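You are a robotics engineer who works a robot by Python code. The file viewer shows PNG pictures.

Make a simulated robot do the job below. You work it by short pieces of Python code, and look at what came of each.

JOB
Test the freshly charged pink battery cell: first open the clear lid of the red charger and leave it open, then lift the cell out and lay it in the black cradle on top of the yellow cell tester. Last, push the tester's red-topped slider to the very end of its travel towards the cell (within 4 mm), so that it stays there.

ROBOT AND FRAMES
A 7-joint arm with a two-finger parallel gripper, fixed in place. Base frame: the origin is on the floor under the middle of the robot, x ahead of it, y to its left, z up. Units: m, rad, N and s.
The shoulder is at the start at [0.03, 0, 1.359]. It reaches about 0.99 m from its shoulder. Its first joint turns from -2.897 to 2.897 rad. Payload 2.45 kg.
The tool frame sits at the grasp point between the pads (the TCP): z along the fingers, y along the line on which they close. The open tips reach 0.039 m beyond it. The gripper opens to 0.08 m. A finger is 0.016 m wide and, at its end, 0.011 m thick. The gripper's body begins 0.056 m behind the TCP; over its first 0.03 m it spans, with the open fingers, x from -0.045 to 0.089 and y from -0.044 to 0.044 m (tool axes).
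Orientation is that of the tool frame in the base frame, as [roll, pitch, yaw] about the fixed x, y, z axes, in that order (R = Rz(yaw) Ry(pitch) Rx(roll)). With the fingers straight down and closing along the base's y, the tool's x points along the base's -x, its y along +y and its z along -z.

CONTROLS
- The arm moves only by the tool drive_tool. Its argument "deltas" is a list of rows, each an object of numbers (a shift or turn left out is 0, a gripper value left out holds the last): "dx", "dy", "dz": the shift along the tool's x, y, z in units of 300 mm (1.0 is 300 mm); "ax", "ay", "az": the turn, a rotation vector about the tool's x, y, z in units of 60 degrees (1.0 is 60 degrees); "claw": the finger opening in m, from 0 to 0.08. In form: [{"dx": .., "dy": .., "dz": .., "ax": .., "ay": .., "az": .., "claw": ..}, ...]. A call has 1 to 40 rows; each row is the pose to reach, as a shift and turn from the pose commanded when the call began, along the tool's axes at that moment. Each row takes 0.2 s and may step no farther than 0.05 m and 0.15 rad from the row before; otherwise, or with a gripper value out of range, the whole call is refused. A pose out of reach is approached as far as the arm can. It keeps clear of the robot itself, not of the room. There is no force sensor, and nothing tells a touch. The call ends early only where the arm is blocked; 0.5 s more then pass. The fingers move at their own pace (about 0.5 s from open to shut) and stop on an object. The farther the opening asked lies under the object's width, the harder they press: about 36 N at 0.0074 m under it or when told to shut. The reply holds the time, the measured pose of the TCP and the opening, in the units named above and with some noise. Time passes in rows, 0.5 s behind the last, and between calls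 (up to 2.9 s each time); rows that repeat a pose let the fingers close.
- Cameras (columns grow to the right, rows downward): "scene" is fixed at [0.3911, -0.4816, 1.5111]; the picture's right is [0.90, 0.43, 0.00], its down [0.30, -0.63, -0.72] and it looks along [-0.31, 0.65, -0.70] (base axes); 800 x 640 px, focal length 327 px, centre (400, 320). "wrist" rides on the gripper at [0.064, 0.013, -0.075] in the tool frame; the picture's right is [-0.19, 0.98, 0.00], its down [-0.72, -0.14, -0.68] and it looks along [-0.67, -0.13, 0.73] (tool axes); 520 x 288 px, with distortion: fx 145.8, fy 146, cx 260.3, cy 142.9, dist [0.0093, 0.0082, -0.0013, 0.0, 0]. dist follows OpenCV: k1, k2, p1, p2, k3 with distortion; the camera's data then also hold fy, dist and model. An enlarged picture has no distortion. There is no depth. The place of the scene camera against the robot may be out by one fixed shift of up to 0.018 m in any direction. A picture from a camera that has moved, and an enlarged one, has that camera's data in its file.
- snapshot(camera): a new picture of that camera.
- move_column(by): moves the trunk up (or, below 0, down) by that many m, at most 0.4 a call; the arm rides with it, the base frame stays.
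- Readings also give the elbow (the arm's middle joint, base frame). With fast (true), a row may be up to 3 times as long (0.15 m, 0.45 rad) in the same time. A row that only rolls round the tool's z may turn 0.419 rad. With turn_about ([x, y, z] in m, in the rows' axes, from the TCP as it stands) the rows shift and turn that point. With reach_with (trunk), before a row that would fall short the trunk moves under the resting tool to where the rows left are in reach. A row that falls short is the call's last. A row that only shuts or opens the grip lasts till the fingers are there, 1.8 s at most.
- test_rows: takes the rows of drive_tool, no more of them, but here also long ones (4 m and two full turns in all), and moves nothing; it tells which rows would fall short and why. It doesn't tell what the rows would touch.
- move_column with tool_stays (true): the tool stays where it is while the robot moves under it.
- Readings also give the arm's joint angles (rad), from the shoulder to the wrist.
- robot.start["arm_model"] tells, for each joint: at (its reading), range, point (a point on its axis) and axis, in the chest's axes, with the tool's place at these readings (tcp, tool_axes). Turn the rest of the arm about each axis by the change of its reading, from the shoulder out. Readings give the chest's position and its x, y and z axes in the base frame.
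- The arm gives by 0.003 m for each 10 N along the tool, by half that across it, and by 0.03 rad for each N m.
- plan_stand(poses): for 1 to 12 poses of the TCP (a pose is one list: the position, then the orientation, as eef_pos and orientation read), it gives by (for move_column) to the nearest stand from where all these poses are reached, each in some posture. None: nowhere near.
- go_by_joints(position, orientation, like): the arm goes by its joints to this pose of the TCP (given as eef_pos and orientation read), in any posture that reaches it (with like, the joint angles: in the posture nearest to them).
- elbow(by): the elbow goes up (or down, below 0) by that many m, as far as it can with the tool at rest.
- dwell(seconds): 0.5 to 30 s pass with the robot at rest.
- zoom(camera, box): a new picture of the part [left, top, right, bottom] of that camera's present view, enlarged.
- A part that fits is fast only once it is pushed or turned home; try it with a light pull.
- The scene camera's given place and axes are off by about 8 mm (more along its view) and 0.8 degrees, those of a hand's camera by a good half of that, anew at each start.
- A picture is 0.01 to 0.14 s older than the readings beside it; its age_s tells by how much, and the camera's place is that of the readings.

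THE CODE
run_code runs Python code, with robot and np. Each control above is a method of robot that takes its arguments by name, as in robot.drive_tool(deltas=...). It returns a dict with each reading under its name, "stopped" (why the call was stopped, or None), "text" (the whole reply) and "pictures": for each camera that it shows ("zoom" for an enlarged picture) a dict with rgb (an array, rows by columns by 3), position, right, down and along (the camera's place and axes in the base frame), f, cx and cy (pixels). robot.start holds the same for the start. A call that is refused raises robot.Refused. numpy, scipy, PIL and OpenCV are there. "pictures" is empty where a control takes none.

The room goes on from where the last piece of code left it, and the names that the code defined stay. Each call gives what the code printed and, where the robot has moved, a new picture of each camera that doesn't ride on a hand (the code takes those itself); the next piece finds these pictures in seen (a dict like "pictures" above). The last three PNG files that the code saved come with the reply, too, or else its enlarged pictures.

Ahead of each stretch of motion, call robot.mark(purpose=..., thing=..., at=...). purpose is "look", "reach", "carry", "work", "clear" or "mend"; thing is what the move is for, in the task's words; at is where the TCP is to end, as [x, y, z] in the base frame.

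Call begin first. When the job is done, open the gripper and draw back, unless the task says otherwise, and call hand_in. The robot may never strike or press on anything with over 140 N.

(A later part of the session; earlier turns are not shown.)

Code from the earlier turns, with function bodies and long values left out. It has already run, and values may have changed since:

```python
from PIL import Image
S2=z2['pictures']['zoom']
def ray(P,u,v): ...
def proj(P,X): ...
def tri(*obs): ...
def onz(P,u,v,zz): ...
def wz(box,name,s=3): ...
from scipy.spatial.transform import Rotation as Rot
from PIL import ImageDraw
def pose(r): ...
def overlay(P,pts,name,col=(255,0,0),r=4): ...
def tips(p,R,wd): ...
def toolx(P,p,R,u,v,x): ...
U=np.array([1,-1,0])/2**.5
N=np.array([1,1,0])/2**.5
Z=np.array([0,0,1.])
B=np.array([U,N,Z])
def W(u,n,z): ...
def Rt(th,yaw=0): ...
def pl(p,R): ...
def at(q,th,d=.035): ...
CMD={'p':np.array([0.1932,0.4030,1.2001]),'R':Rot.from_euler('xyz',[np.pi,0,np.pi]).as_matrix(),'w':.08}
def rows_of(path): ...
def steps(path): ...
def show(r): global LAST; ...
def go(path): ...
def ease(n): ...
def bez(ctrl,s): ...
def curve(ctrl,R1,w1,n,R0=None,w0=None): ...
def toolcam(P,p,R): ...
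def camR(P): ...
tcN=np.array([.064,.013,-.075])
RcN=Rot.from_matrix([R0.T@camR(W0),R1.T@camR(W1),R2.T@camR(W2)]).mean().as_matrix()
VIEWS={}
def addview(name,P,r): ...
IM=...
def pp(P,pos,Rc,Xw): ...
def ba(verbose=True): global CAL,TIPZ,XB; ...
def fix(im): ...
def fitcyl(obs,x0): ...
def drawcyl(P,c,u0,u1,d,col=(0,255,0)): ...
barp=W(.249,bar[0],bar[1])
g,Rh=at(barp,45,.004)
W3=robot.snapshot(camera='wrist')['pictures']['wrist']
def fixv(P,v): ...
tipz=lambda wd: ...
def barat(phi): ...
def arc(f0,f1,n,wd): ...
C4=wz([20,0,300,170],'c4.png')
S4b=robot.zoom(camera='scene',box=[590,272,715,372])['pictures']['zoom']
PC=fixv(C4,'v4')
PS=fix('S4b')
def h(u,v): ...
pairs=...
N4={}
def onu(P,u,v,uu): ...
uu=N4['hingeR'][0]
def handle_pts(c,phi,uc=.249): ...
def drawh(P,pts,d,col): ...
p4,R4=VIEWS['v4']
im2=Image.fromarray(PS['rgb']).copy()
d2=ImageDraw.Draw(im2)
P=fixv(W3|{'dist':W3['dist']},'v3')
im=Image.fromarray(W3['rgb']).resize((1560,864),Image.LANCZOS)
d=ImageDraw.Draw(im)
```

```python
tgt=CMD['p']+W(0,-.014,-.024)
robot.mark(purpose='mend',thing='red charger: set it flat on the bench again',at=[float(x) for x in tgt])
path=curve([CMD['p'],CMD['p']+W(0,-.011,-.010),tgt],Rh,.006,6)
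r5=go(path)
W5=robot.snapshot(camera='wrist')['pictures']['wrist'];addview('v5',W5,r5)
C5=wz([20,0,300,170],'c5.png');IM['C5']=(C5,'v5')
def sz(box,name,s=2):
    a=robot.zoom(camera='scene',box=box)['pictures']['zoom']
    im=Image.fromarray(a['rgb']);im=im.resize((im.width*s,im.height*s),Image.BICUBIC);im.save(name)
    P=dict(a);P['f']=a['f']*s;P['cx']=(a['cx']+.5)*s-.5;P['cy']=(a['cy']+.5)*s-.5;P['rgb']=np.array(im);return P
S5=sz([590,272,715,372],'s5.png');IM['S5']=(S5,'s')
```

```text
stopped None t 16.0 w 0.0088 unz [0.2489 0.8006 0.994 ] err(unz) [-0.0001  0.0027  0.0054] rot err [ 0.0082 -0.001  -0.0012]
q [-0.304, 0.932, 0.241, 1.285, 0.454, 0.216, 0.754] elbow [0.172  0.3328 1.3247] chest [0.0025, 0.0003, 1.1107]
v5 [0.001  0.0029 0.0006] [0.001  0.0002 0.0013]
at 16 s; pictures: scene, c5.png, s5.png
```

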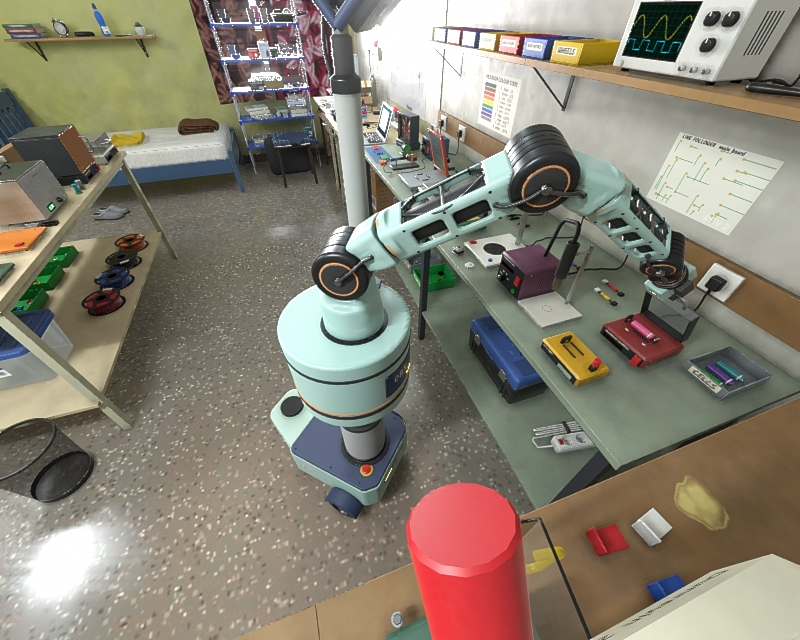

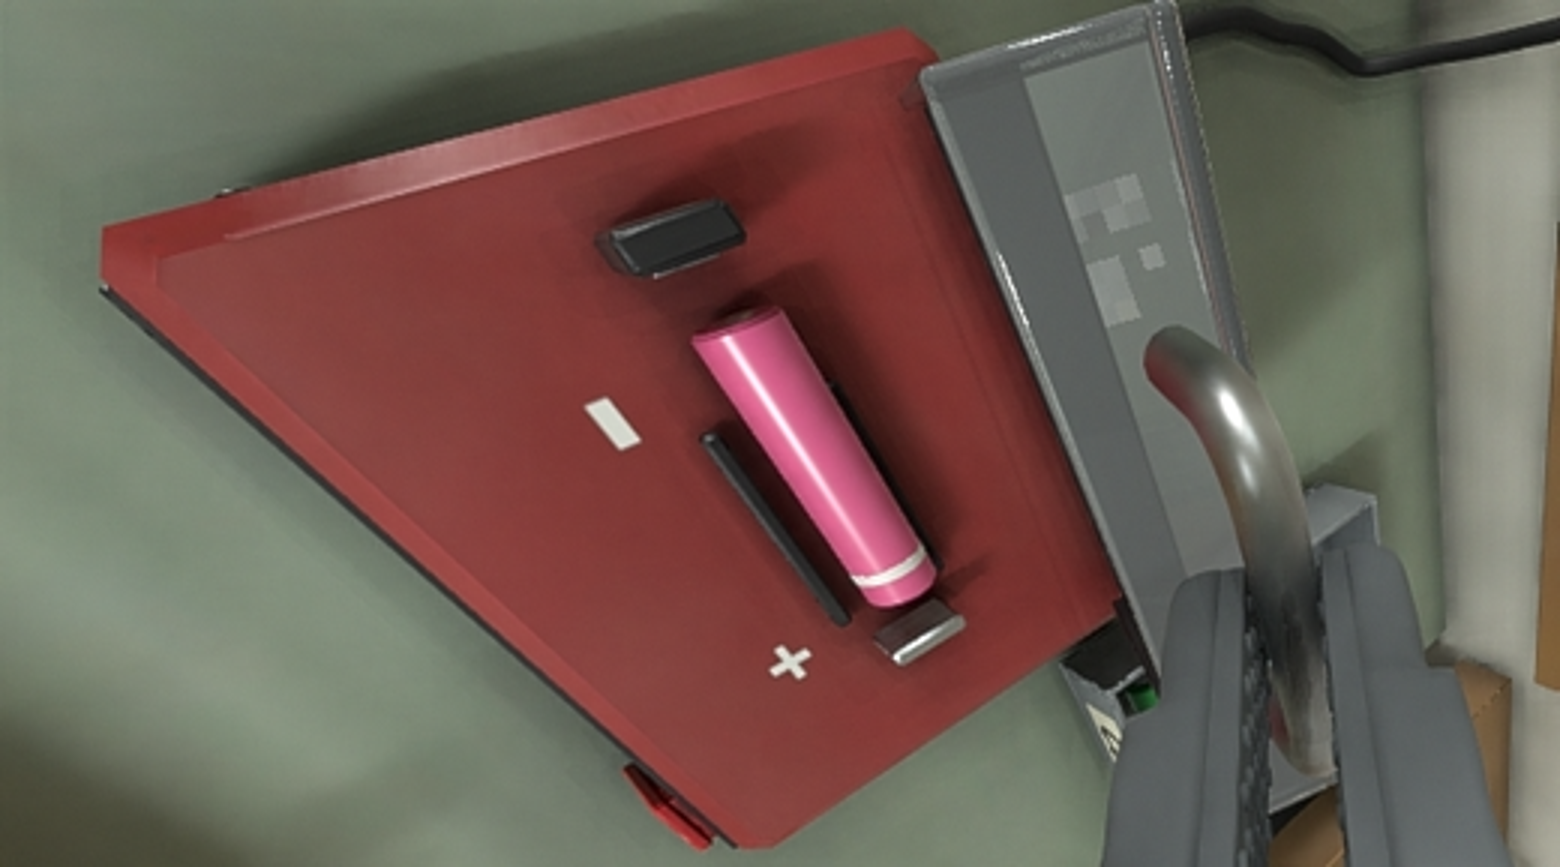

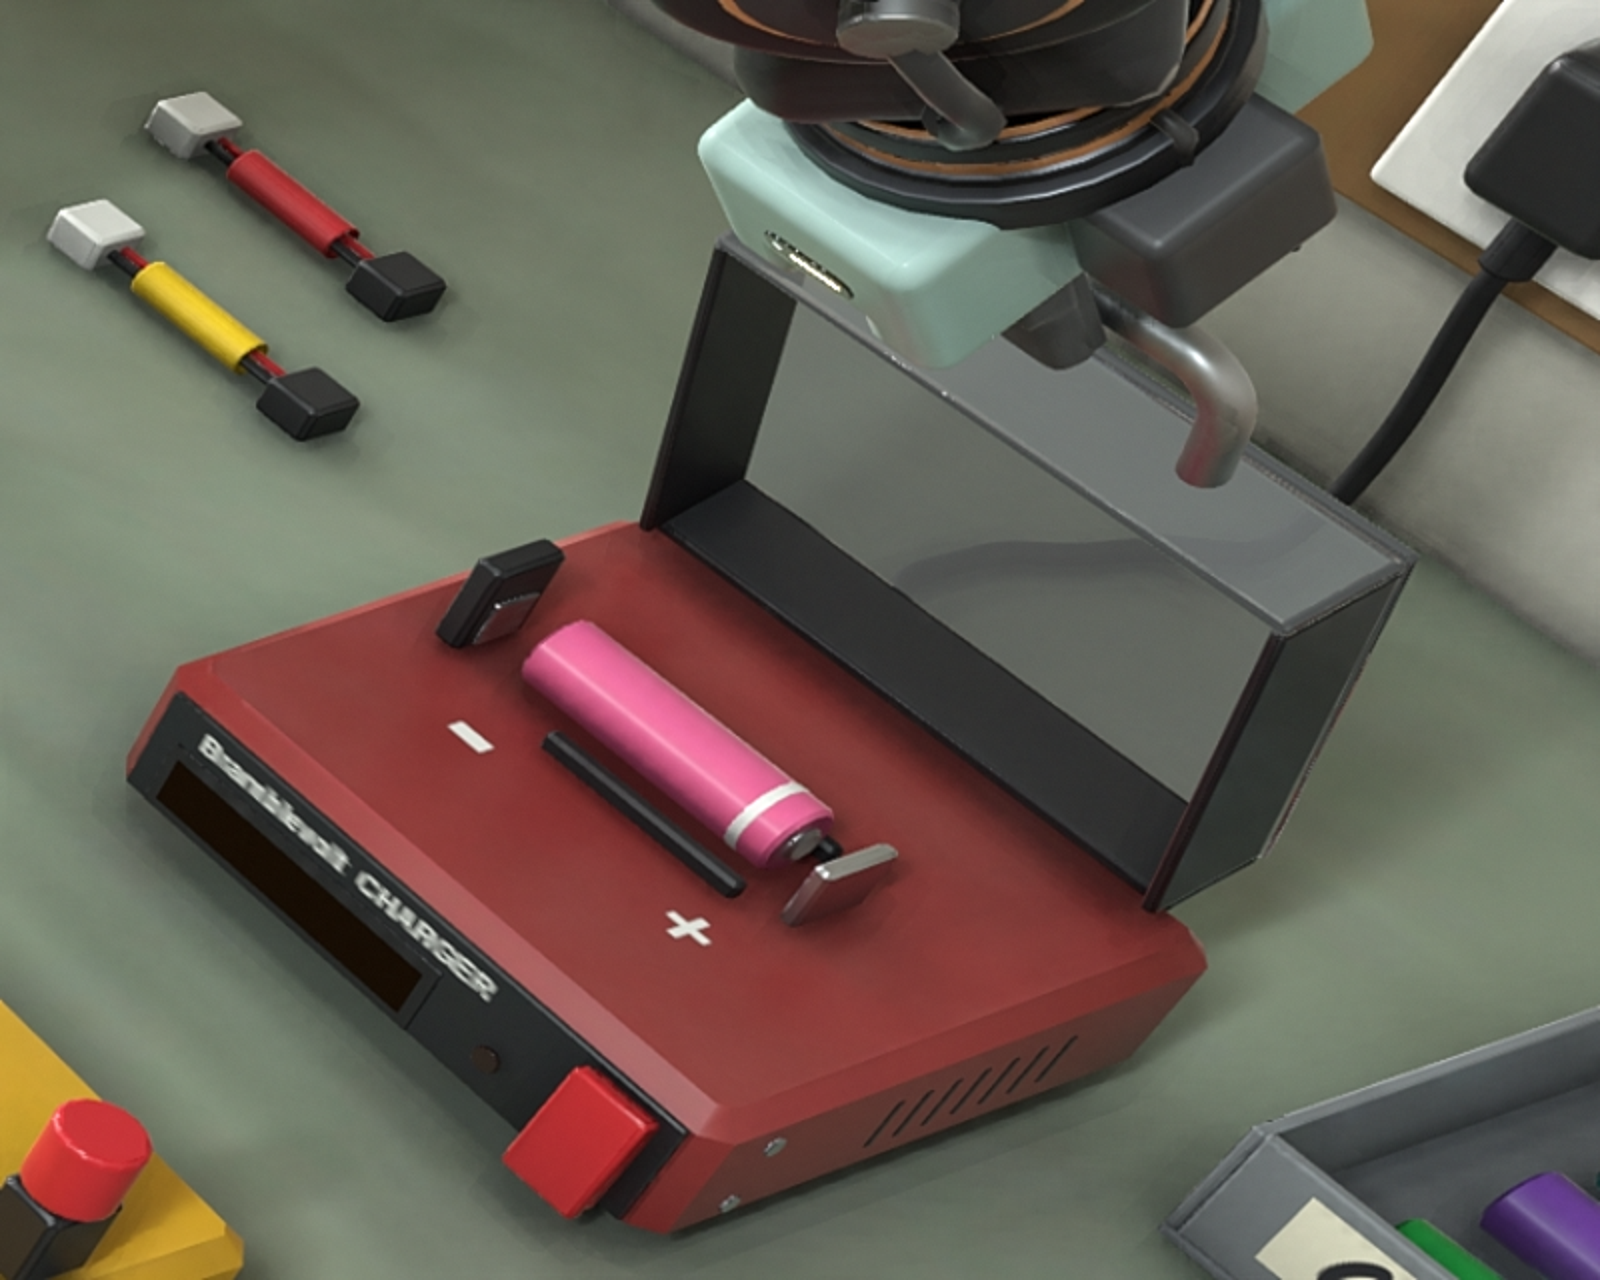

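```python
PC=fixv(C5,'v5');PS=fix('S5')
pairs={'plus':((790,663),(688,928)),'minus':((613,424),(471,737)),'hingeL':((898,100),(646,528)),'hingeR':((1117,600),(1150,908)),
'lidFLbot':((922,72),(721,241)),'crailF0':((709,440),(551,742)),'crailF1':((841,619),(737,887))}
N5={}
for k,(a,b) in pairs.items():
    x,r=tri((PC,*a),(PS,*b));N5[k]=B@x;print(k,B@x,r,XB.get(k))
for nm,q2,q4 in(('bodyFRbottom',(396,564),(668,1233)),('bodyBRbottom',(690,464),(1130,1056)),('bodyBRtop',(738,408),(1207,965)),('bodyFRtop',(440,507),(735,1143))):
    print(nm,onu(fix('S2'),*q2,.324),onu(PS,*q4,.324+N5['plus'][0]-XB['plus'][0]))
uu=N5['hingeR'][0]
print('lidFRbot',onu(PS,1282,636,uu),'lidFRtop',onu(PS,1416,562,uu),'lidBRtop',onu(PS,1266,856,uu))
print('tool',B@VIEWS['v5'][0], B@CMD['p'])
```

```text
plus [0.2796 0.7613 0.8465] [0.0003, 0.0003] [0.279  0.7387 0.8442]
minus [0.2196 0.7632 0.8464] [0.0004, 0.0004] [0.2186 0.7418 0.8442]
hingeL [0.1853 0.8433 0.8559] [0.0012, 0.0012] None
hingeR [0.3119 0.8481 0.8547] [0.0005, 0.0005] None
lidFLbot [0.1848 0.8024 0.9516] [0.0004, 0.0004] [0.1842 0.7169 0.8453]
crailF0 [0.2281 0.7759 0.8487] [0.0004, 0.0004] None
crailF1 [0.2754 0.777  0.8494] [0.0007, 0.0007] None
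bodyFRbottom [0.324  0.7066 0.8087] [0.3246 0.7333 0.8077]
bodyBRbottom [0.324  0.8395 0.8079] [0.3246 0.858  0.8167]
bodyBRtop [0.324  0.8378 0.8385] [0.3246 0.8553 0.8476]
bodyFRtop [0.324  0.7051 0.8399] [0.3246 0.7302 0.8392]
lidFRbot [0.3119 0.8083 0.9484] lidFRtop [0.3119 0.8338 0.9603] lidBRtop [0.3119 0.8777 0.8606]
tool [0.2484 0.7991 0.9937] [0.249  0.7978 0.9886]
at 16 s; pictures: none, as the robot has not moved
```

```python
def toolnow():
    P=robot.snapshot(camera='wrist')['pictures']['wrist'];Rc=camR(P)@RcN.T;pc=P['position']-Rc@tcN;return pc,Rc
for i in range(3):
    pc,Rc=toolnow();print(B@pc,B@(pc-CMD['p']),B@Rot.from_matrix(Rc@CMD['R'].T).as_rotvec())
HN,HZ,HR=.849,.846,.138
def barat(psi):
    a=np.radians(psi);return W(.249,HN-HR*np.cos(a),HZ+HR*np.sin(a))
for psi,th in((103,45),(108,45),(113,45),(108,40)):
    print(psi,th,robot.test_rows(deltas=rows_of([(*at(barat(psi),th,.004),.011)]))['text'])
for th in (4,6,8,10,12):
    print(th,robot.test_rows(deltas=rows_of([(*at(W(.243,.791,.854),th,.018),.03)]))['text'])
```

```text
[0.2479 0.7977 0.9934] [-0.0011 -0.0002  0.0048] [ 0.0077 -0.0019 -0.0025]
[0.2479 0.7977 0.9934] [-0.0011 -0.0002  0.0048] [ 0.0077 -0.0019 -0.0025]
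[0.2479 0.7977 0.9934] [-0.0011 -0.0002  0.0048] [ 0.0077 -0.0019 -0.0025]
103 45 every row is in reach
108 45 every row is in reach
113 45 every row is in reach
108 40 every row is in reach
4 every row is in reach
6 every row is in reach
8 every row is in reach
10 every row is in reach
12 every row is in reach
at 16 s; pictures: scene
```

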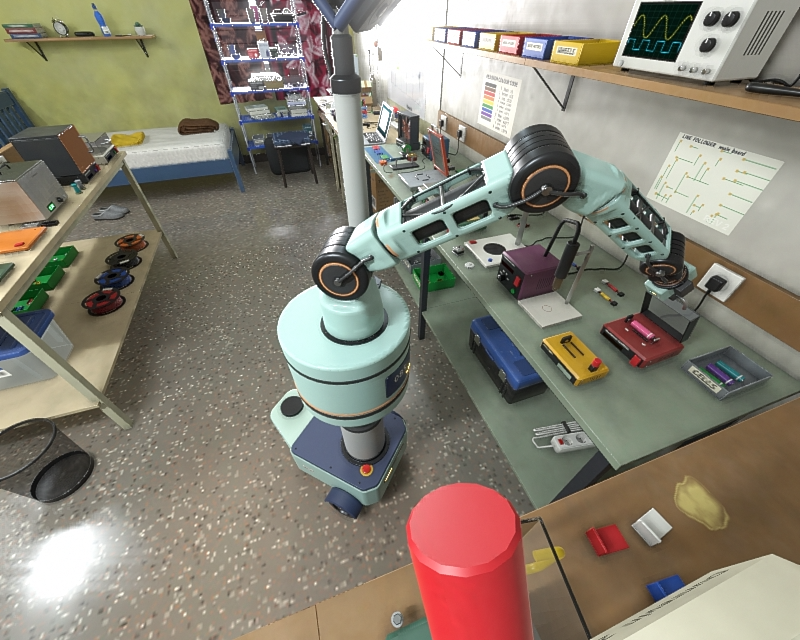

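```python
f=Rh[:,2]
tgt=CMD['p']+.012*f
robot.mark(purpose='mend',thing='red charger: set it flat on the bench again',at=[float(x) for x in tgt])
path=curve([CMD['p'],tgt],Rh,.006,4);path[-1]=(path[-1][0],path[-1][1],.0115);path.append(path[-1])
r6=go(path)
def look(i,r,wbox=[20,0,300,170],sbox=[590,272,715,372]):
    Wp=robot.snapshot(camera='wrist')['pictures']['wrist'];addview(f'v{i}',Wp,r)
    C=wz(wbox,f'c{i}.png');IM[f'C{i}']=(C,f'v{i}')
    S=sz(sbox,f's{i}.png');IM[f'SS{i}']=(S,'s')
    print('tool',B@VIEWS[f'v{i}'][0],'err',B@(VIEWS[f'v{i}'][0]-CMD['p']))
    return fixv(C,f'v{i}'),fix(f'SS{i}')
PC,PS=look(6,r6)
```

```text
stopped None t 18.2 w 0.0111 unz [0.2484 0.8057 0.9798] err(unz) [-0.0006 -0.0006 -0.0004] rot err [-0.0048  0.002  -0.0022]
q [-0.321, 0.967, 0.222, 1.243, 0.45, 0.232, 0.764] elbow [0.1725 0.3414 1.31  ] chest [0.0002, -0.0, 1.1116]
v6 [ 0.0008 -0.0012 -0.001 ] [-0.002  0.001  0.001]
tool [0.248  0.8063 0.9803] err [-0.001   0.      0.0001]
at 18 s; pictures: scene, c6.png, s6.png
```

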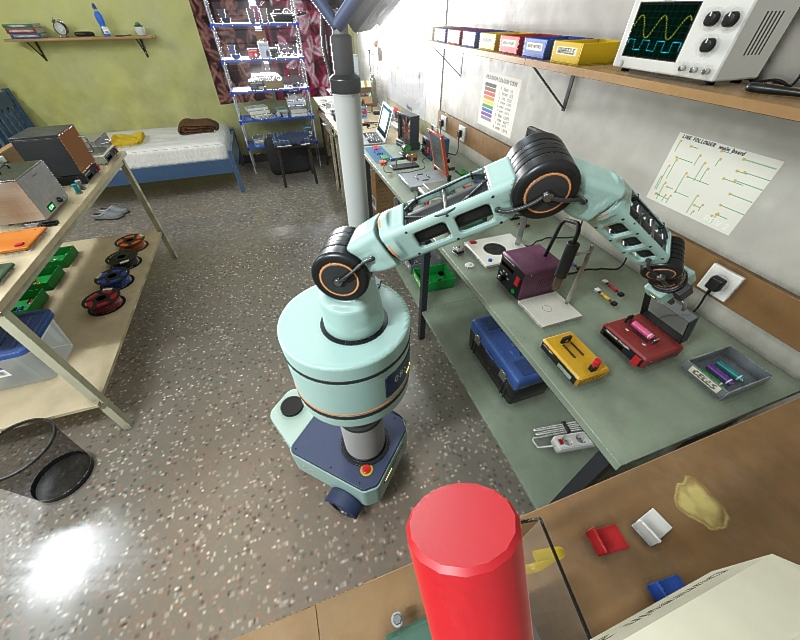

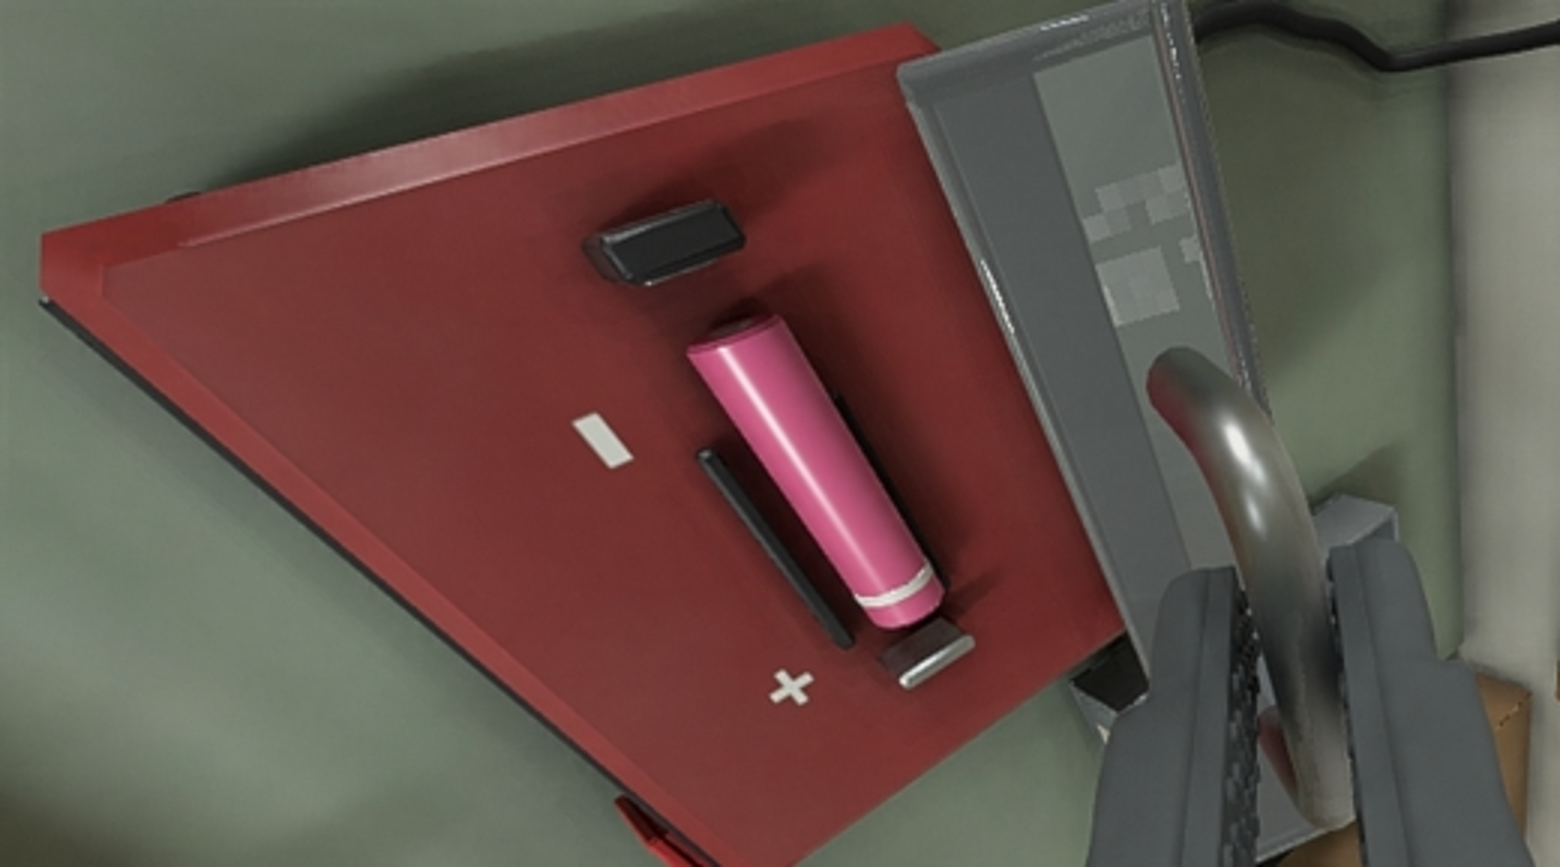

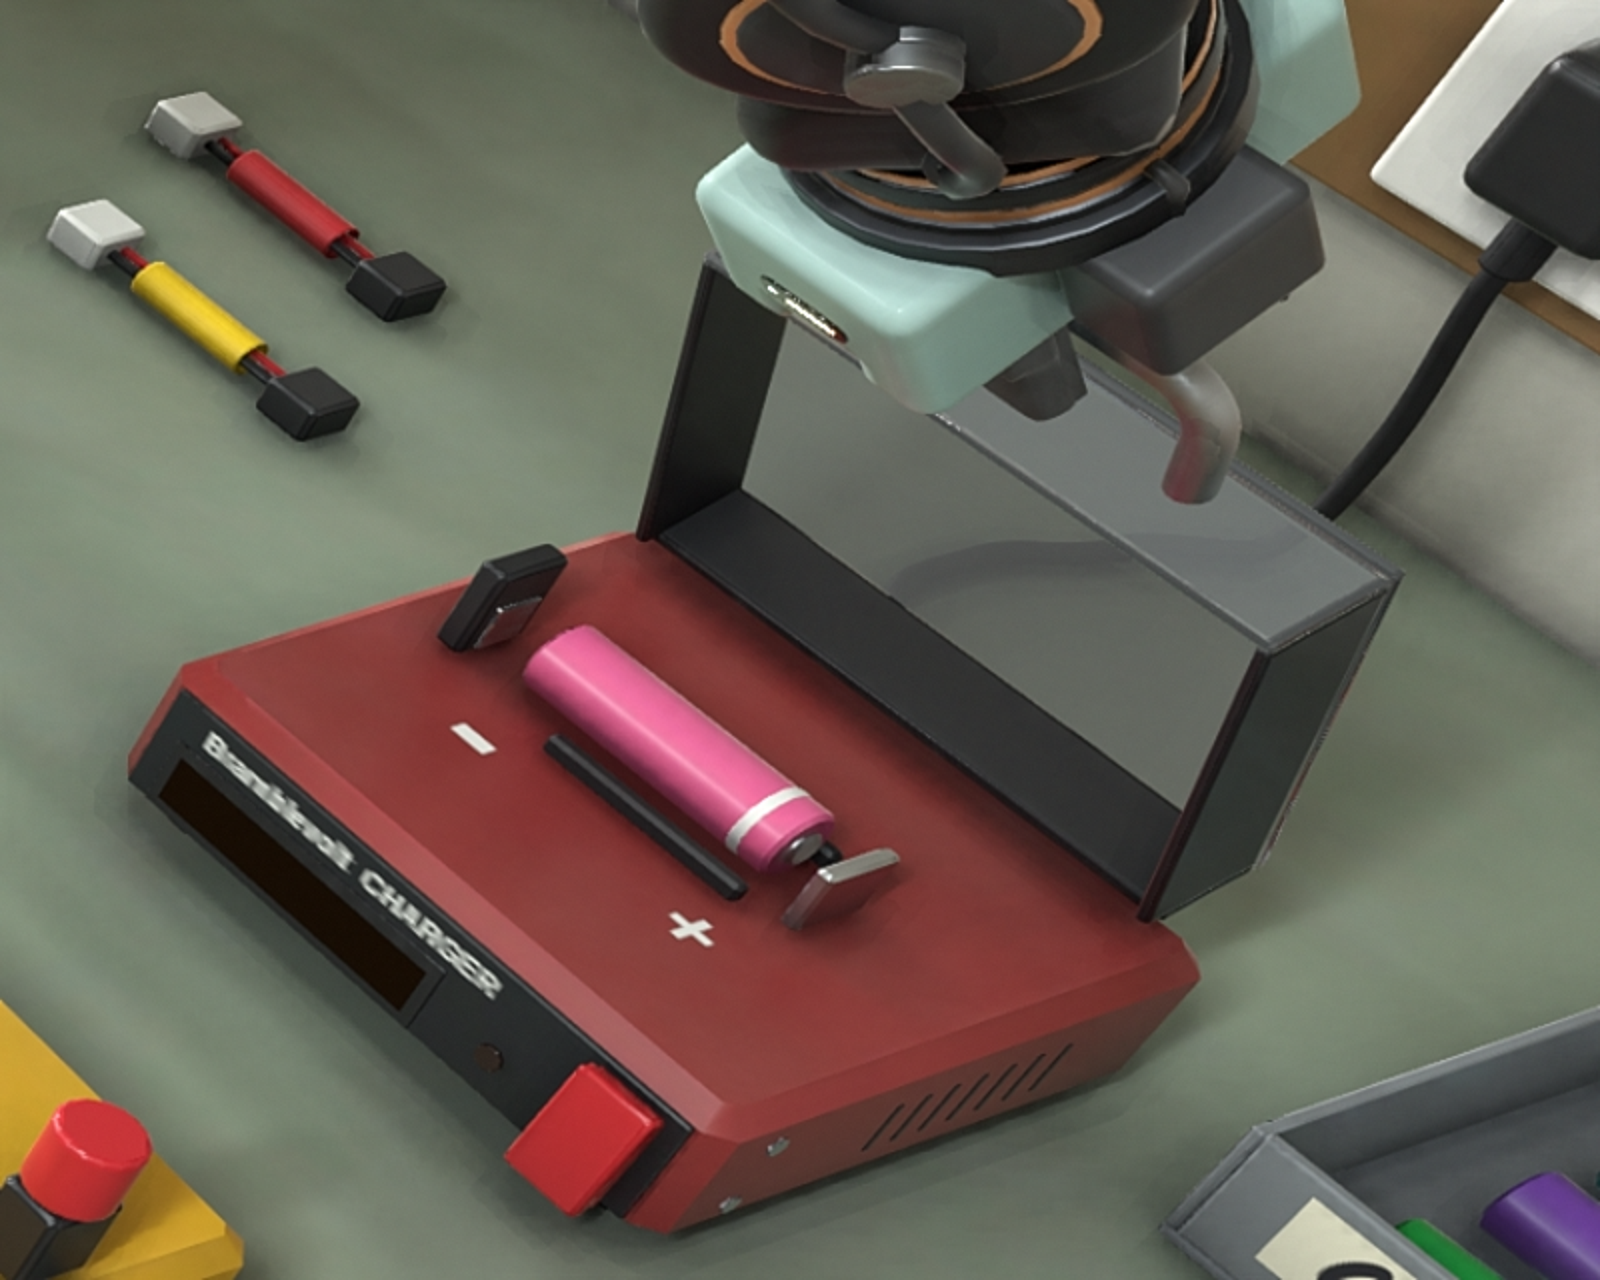

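```python
pairs={'plus':((791,687),(691,930)),'minus':((603,440),(473,739)),
'lidFLbot':((899,68),(709,257)),'crailF0':((707,458),(553,744)),'crailF1':((845,641),(739,890))}
N6={}
for k,(a,b) in pairs.items():
    x,r=tri((PC,*a),(PS,*b));N6[k]=B@x;print(k,B@x,r,XB.get(k))
for nm,q2,q4 in(('bodyFRbottom',(396,564),(669,1232)),('bodyBRbottom',(690,464),(1126,1063)),('bodyBRtop',(738,408),(1200,977)),('bodyFRtop',(440,507),(737,1142))):
    print(nm,onu(fix('S2'),*q2,.324),onu(PS,*q4,.324+N6['plus'][0]-XB['plus'][0]))
uu=.313
print('hingeR',onu(PS,1143,918,uu),'hingeL',onu(PS,642,539,.185),'lidFRbot',onu(PS,1270,650,uu),'lidFRtop',onu(PS,1404,575,uu),'lidBRtop',onu(PS,1262,866,uu))
p6,R6=VIEWS['v6']
im=Image.fromarray(PC['rgb']).copy();d=ImageDraw.Draw(im)
for zz,col in((-.001,(255,255,0)),(.004,(255,0,0)),(.009,(0,255,0))):
    c=p6+R6@np.array([0,0,zz]);c=c+(.249-c@U)*U
    drawh(PC,handle_pts(c,64),d,col)
im.crop((950,250,1450,867)).resize((1000,1234)).save('o1.png')
```

```text
plus [0.2791 0.7635 0.8445] [0.0006, 0.0006] [0.279  0.7387 0.8442]
minus [0.2189 0.7653 0.8445] [0.0006, 0.0006] [0.2186 0.7418 0.8442]
lidFLbot [0.184  0.8033 0.9464] [0.0005, 0.0005] [0.1842 0.7169 0.8453]
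crailF0 [0.2277 0.778  0.847 ] [0.0004, 0.0004] None
crailF1 [0.275  0.7793 0.8472] [0.0008, 0.0008] None
bodyFRbottom [0.324  0.7066 0.8087] [0.3242 0.7347 0.8069]
bodyBRbottom [0.324  0.8395 0.8079] [0.3242 0.8606 0.8128]
bodyBRtop [0.324  0.8378 0.8385] [0.3242 0.8585 0.842 ]
bodyFRtop [0.324  0.7051 0.8399] [0.3242 0.7319 0.8382]
hingeR [0.313  0.8466 0.8534] hingeL [0.185  0.8482 0.8503] lidFRbot [0.313  0.8052 0.9467] lidFRtop [0.313  0.8304 0.9589] lidBRtop [0.313  0.8764 0.8591]
at 18 s; pictures: o1.png
```

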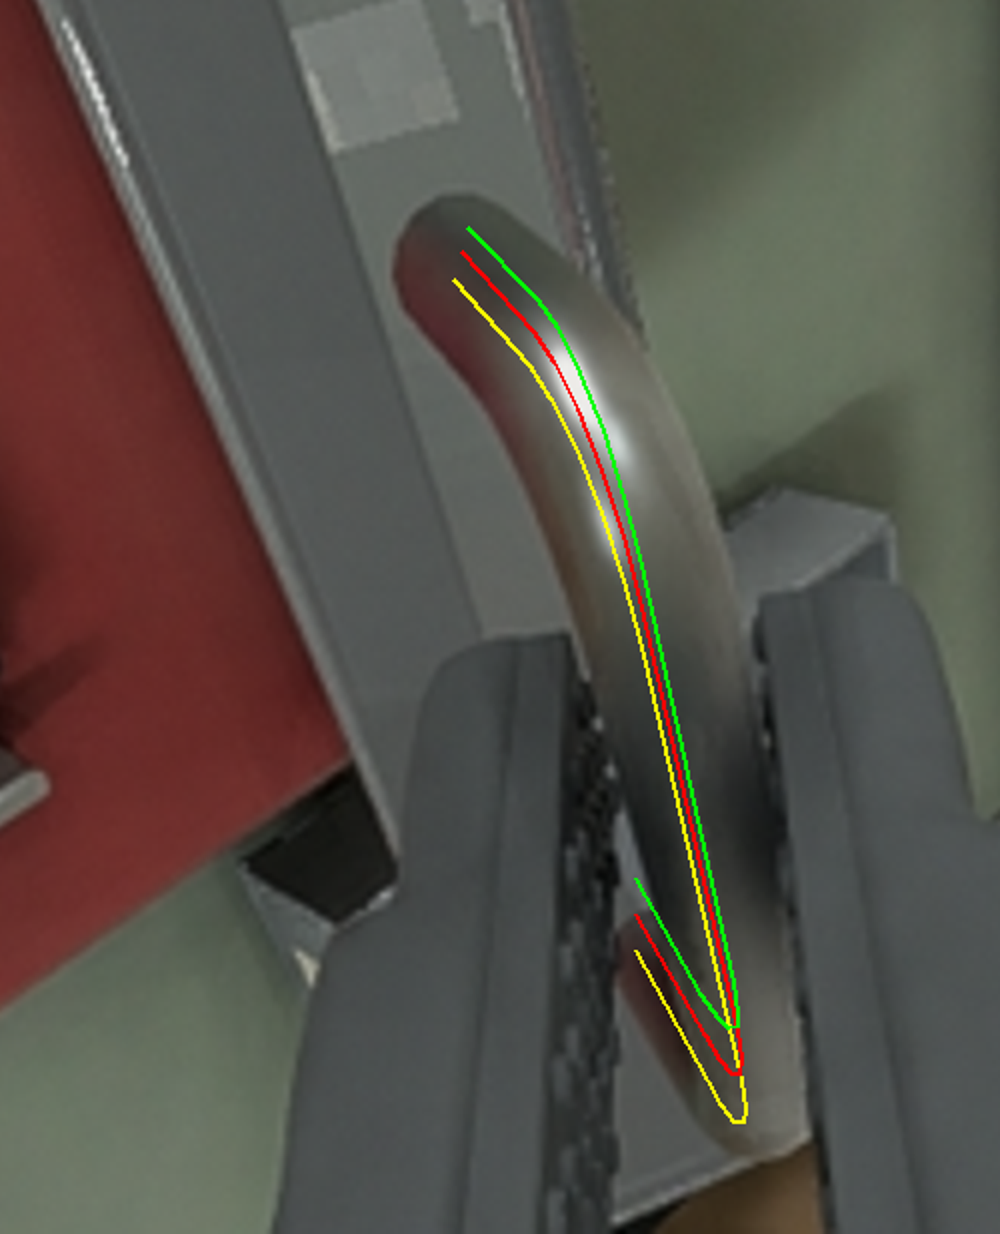

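```python
HN,HZ,HR=.849,.846,.1395
print(B@at(barat(72.8),45,.004)[0],B@CMD['p'])
def arc2(f0,f1,n,wd,d=.004):
    off=CMD['p']-at(barat(f0),45,d)[0]
    return [(at(barat(f0+(f1-f0)*s),45,d)[0]+off*(1-s),Rh,wd) for s in ease(n)]
robot.mark(purpose='work',thing='clear lid of the red charger: open it',at=[float(x) for x in at(barat(103),45,.004)[0]])
path=arc2(72.8,103,7,.0115);print(steps(path))
r7=go(path)
PC,PS=look(7,r7,sbox=[595,272,720,372])
for k in('plus','minus'):print(k,proj(PC,B.T@N6[k]),proj(PS,B.T@N6[k]))
```

```text
[0.249  0.8049 0.9821] [0.249  0.8063 0.9802]
(np.float64(0.016059932494366012), 8.009985565329211e-17)
stopped None t 20.0 w 0.0115 unz [0.2486 0.8768 0.9836] err(unz) [-0.0004 -0.0007 -0.0012] rot err [-0.0048  0.002  -0.0022]
q [-0.459, 1.154, 0.049, 0.82, 0.426, 0.452, 0.934] elbow [0.1418 0.3875 1.2387] chest [-0.0001, -0.0002, 1.1116]
v7 [ 0.0029  0.0004 -0.0013] [-0.0013  0.0005 -0.0001]
tool [0.2472 0.8766 0.9842] err [-0.0018 -0.001  -0.0005]
plus [463.8756 875.6395] [623.7925 929.6432]
minus [124.3272 637.3715] [406.0158 738.1114]
at 20 s; pictures: scene, c7.png, s7.png
```

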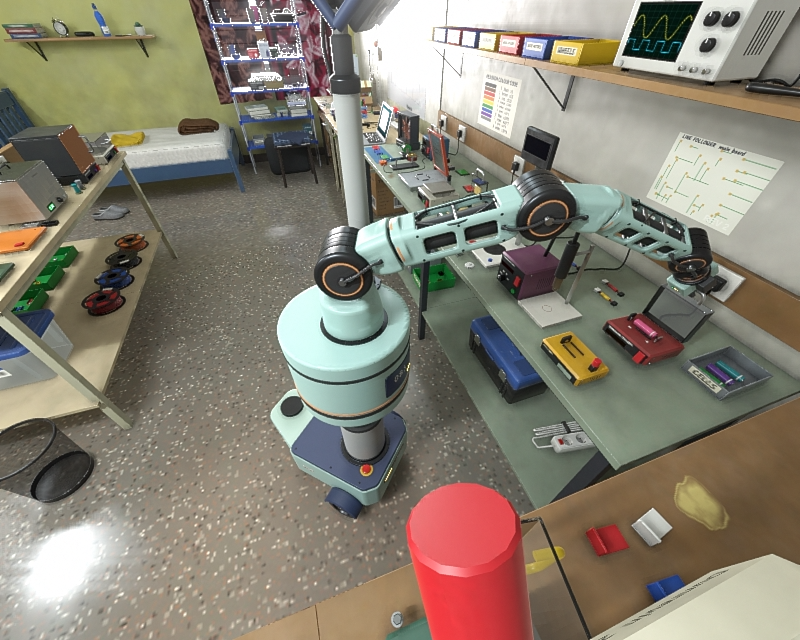

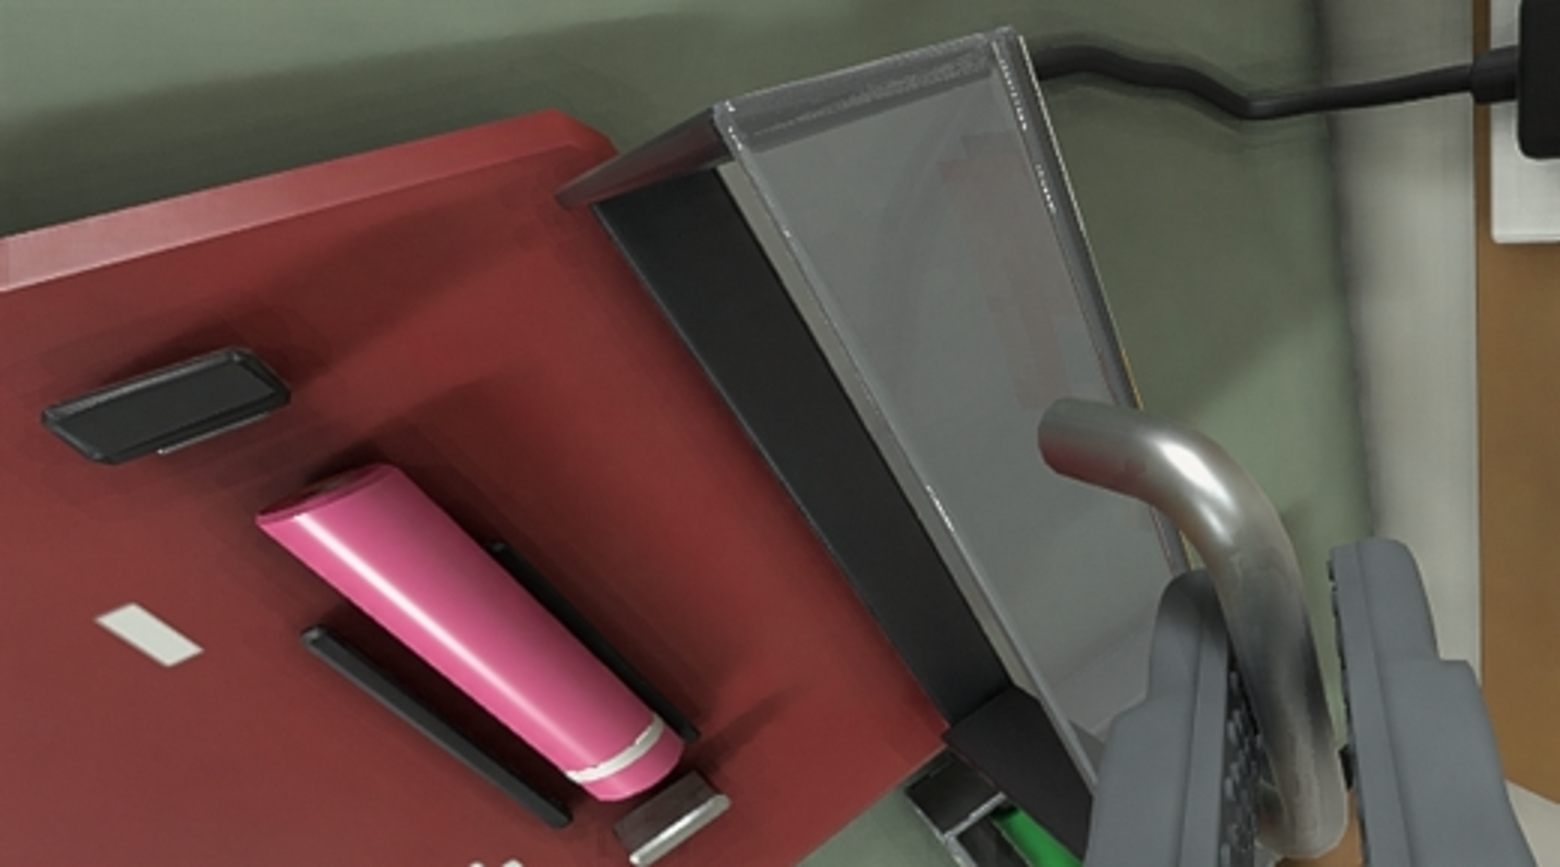

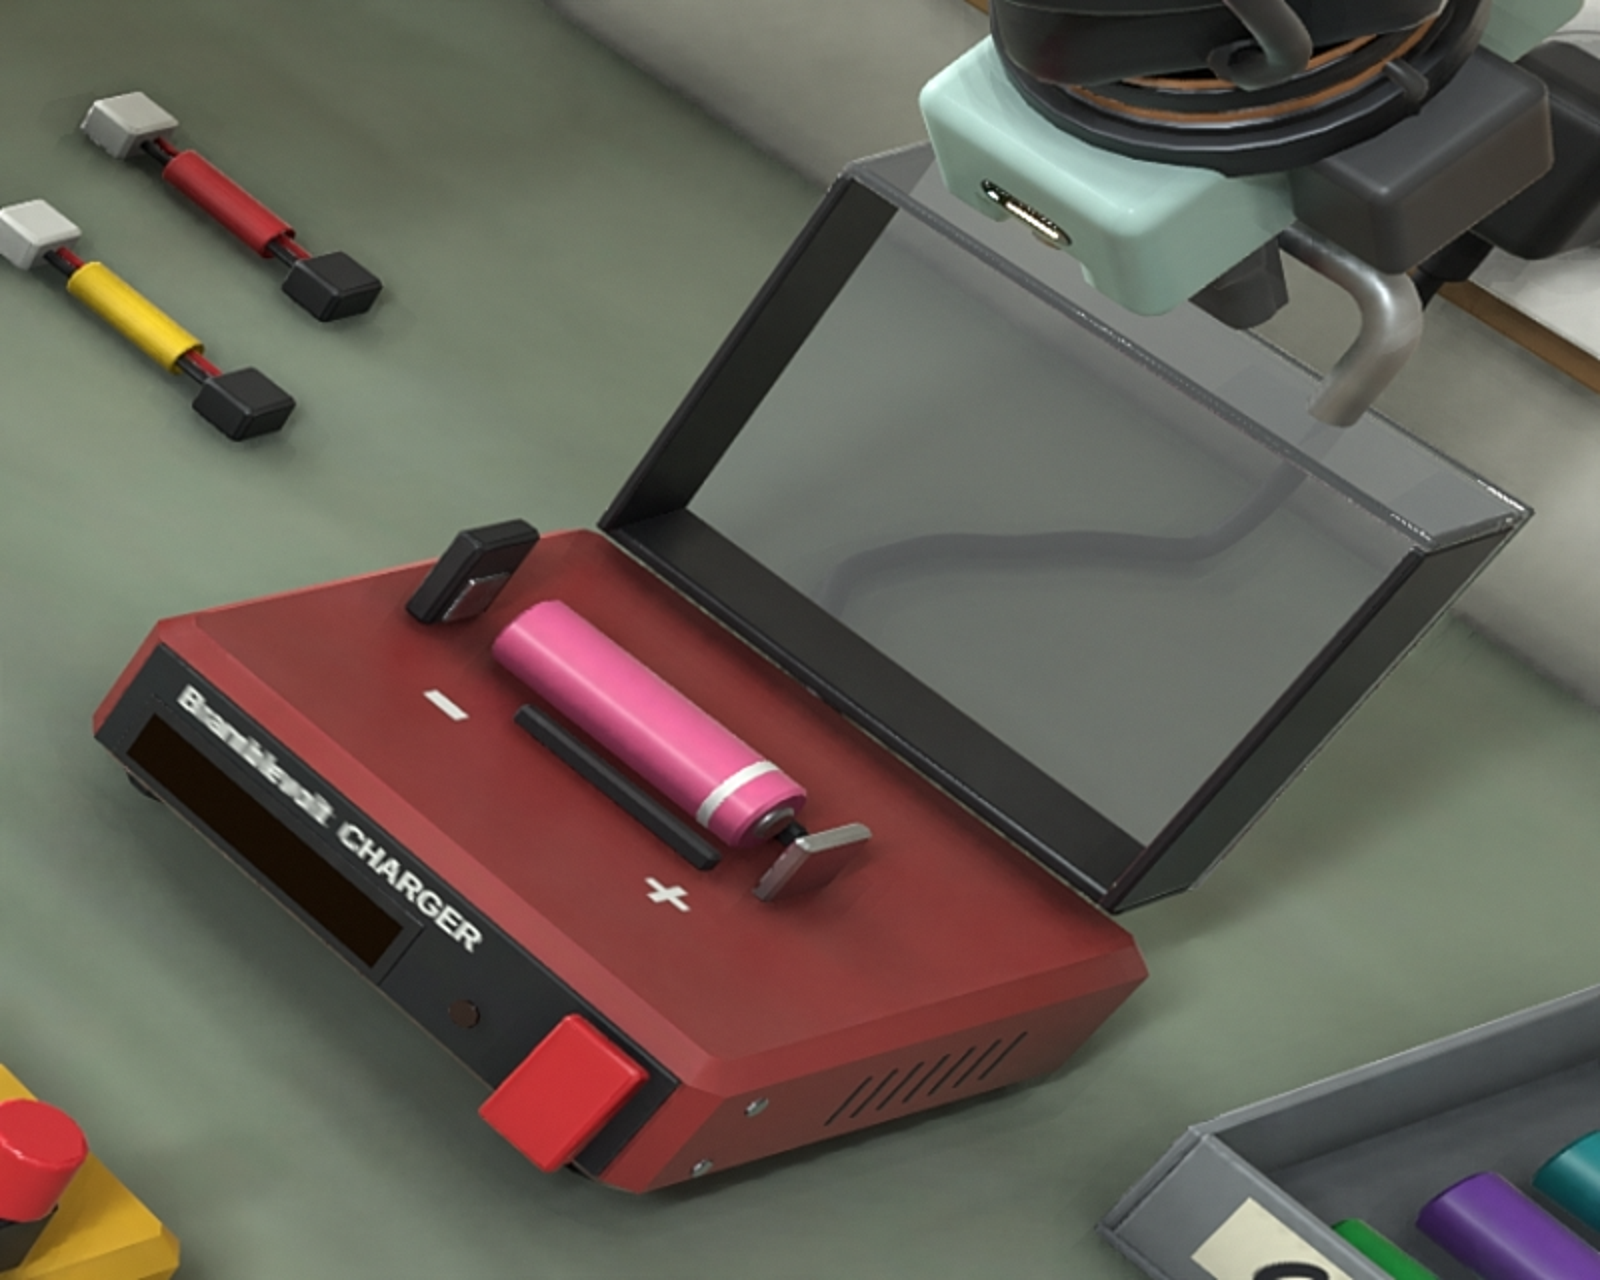

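```python
pairs={'minus':((149,635),(446,705)),'lidFLbot':((715,106),(848,170)),'crailF0':((316,637),(524,714)),'crailF1':((560,817),(711,859)),'hingeL':((558,196),(600,527)),'hingeR':((945,735),(1110,908)),'crailB1':((687,733),(797,833))}
N7={}
for k,(a,b) in pairs.items():
    x,r=tri((PC,*a),(PS,*b));N7[k]=B@x;print(k,B@x,r,N6.get(k))
uu=N7['hingeR'][0]
for nm,q4 in(('bodyFRbottom',(640,1193)),('bodyBRbottom',(1060,1072)),('bodyBRtop',(1148,973)),('bodyFRtop',(722,1097))):
    print(nm,onu(PS,*q4,uu+.0125))
print('lidFRbot',onu(PS,1424,548,uu),'lidFRtop',onu(PS,1534,511,uu),'lidBRtop',onu(PS,1197,886,uu),'plus',onu(PS,667,893,N7['minus'][0]+.060))
for nm,Nn in(('v4',N4),('v5',N5),('v7',N7)):
    dd=Nn['lidFLbot']-Nn['hingeL'];e=Nn['hingeL']-Nn['minus']
    a1=np.degrees(np.arctan2(dd[2],-dd[1]));a2=np.degrees(np.arctan2(e[2],e[1]));print(nm,a1,a2,a1+a2)
```

```text
minus [0.2188 0.7705 0.8536] [0.0005, 0.0005] [0.2189 0.7653 0.8445]
lidFLbot [0.1832 0.8546 0.9564] [0.0007, 0.0007] [0.184  0.8033 0.9464]
crailF0 [0.2274 0.7835 0.8545] [0.0004, 0.0004] [0.2277 0.778  0.847 ]
crailF1 [0.2745 0.7849 0.8548] [0.0007, 0.0007] [0.275  0.7793 0.8472]
hingeL [0.1842 0.8532 0.8523] [0.0008, 0.0008] None
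hingeR [0.3118 0.8566 0.8517] [0.001, 0.001] None
crailB1 [0.2737 0.8117 0.8526] [0.0008, 0.0008] None
bodyFRbottom [0.3243 0.7351 0.8202]
bodyBRbottom [0.3243 0.8627 0.8091]
bodyBRtop [0.3243 0.8614 0.8424]
bodyFRtop [0.3243 0.7357 0.8515]
lidFRbot [0.3118 0.8561 0.9571] lidFRtop [0.3118 0.8853 0.9581] lidBRtop [0.3118 0.8871 0.8476] plus [0.2788 0.7696 0.8537]
v4 75.54629121370925 13.948349051494914 89.49464026520417
v5 66.84849173397282 6.743429977827927 73.59192171180075
v7 90.76875424444496 -0.8791073926491525 89.88964685179582
at 20 s; pictures: none, as the robot has not moved
```

```python
tgt=CMD['p']+W(0,-.0175,.003)
robot.mark(purpose='mend',thing='red charger: let it down flat, lid open at its stop',at=[float(x) for x in tgt])
path=curve([CMD['p'],tgt],Rh,.0115,5);path[-1]=(path[-1][0],path[-1][1],.021)
r8=go(path)
PC,PS=look(8,r8,wbox=[20,10,300,180],sbox=[595,272,720,372])
for k in('plus','minus'):print(k,proj(PC,B.T@N6[k]),proj(PS,B.T@N6[k]))
```

```text
stopped None t 21.9 w 0.0206 unz [0.2483 0.8601 0.9887] err(unz) [-0.0007  0.      0.0009] rot err [-0.0028  0.     -0.0022]
q [-0.433, 1.089, 0.084, 0.942, 0.436, 0.396, 0.89] elbow [0.1495 0.3794 1.2648] chest [-0.0001, -0.0001, 1.1116]
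v8 [ 0.002   0.001  -0.0008] [-0.0029 -0.0016  0.0019]
tool [0.2473 0.8595 0.9891] err [-0.0017 -0.0005  0.0013]
plus [550.6254 761.833 ] [623.7925 929.6432]
minus [264.8879 523.9601] [406.0158 738.1114]
at 22 s; pictures: scene, c8.png, s8.png
```

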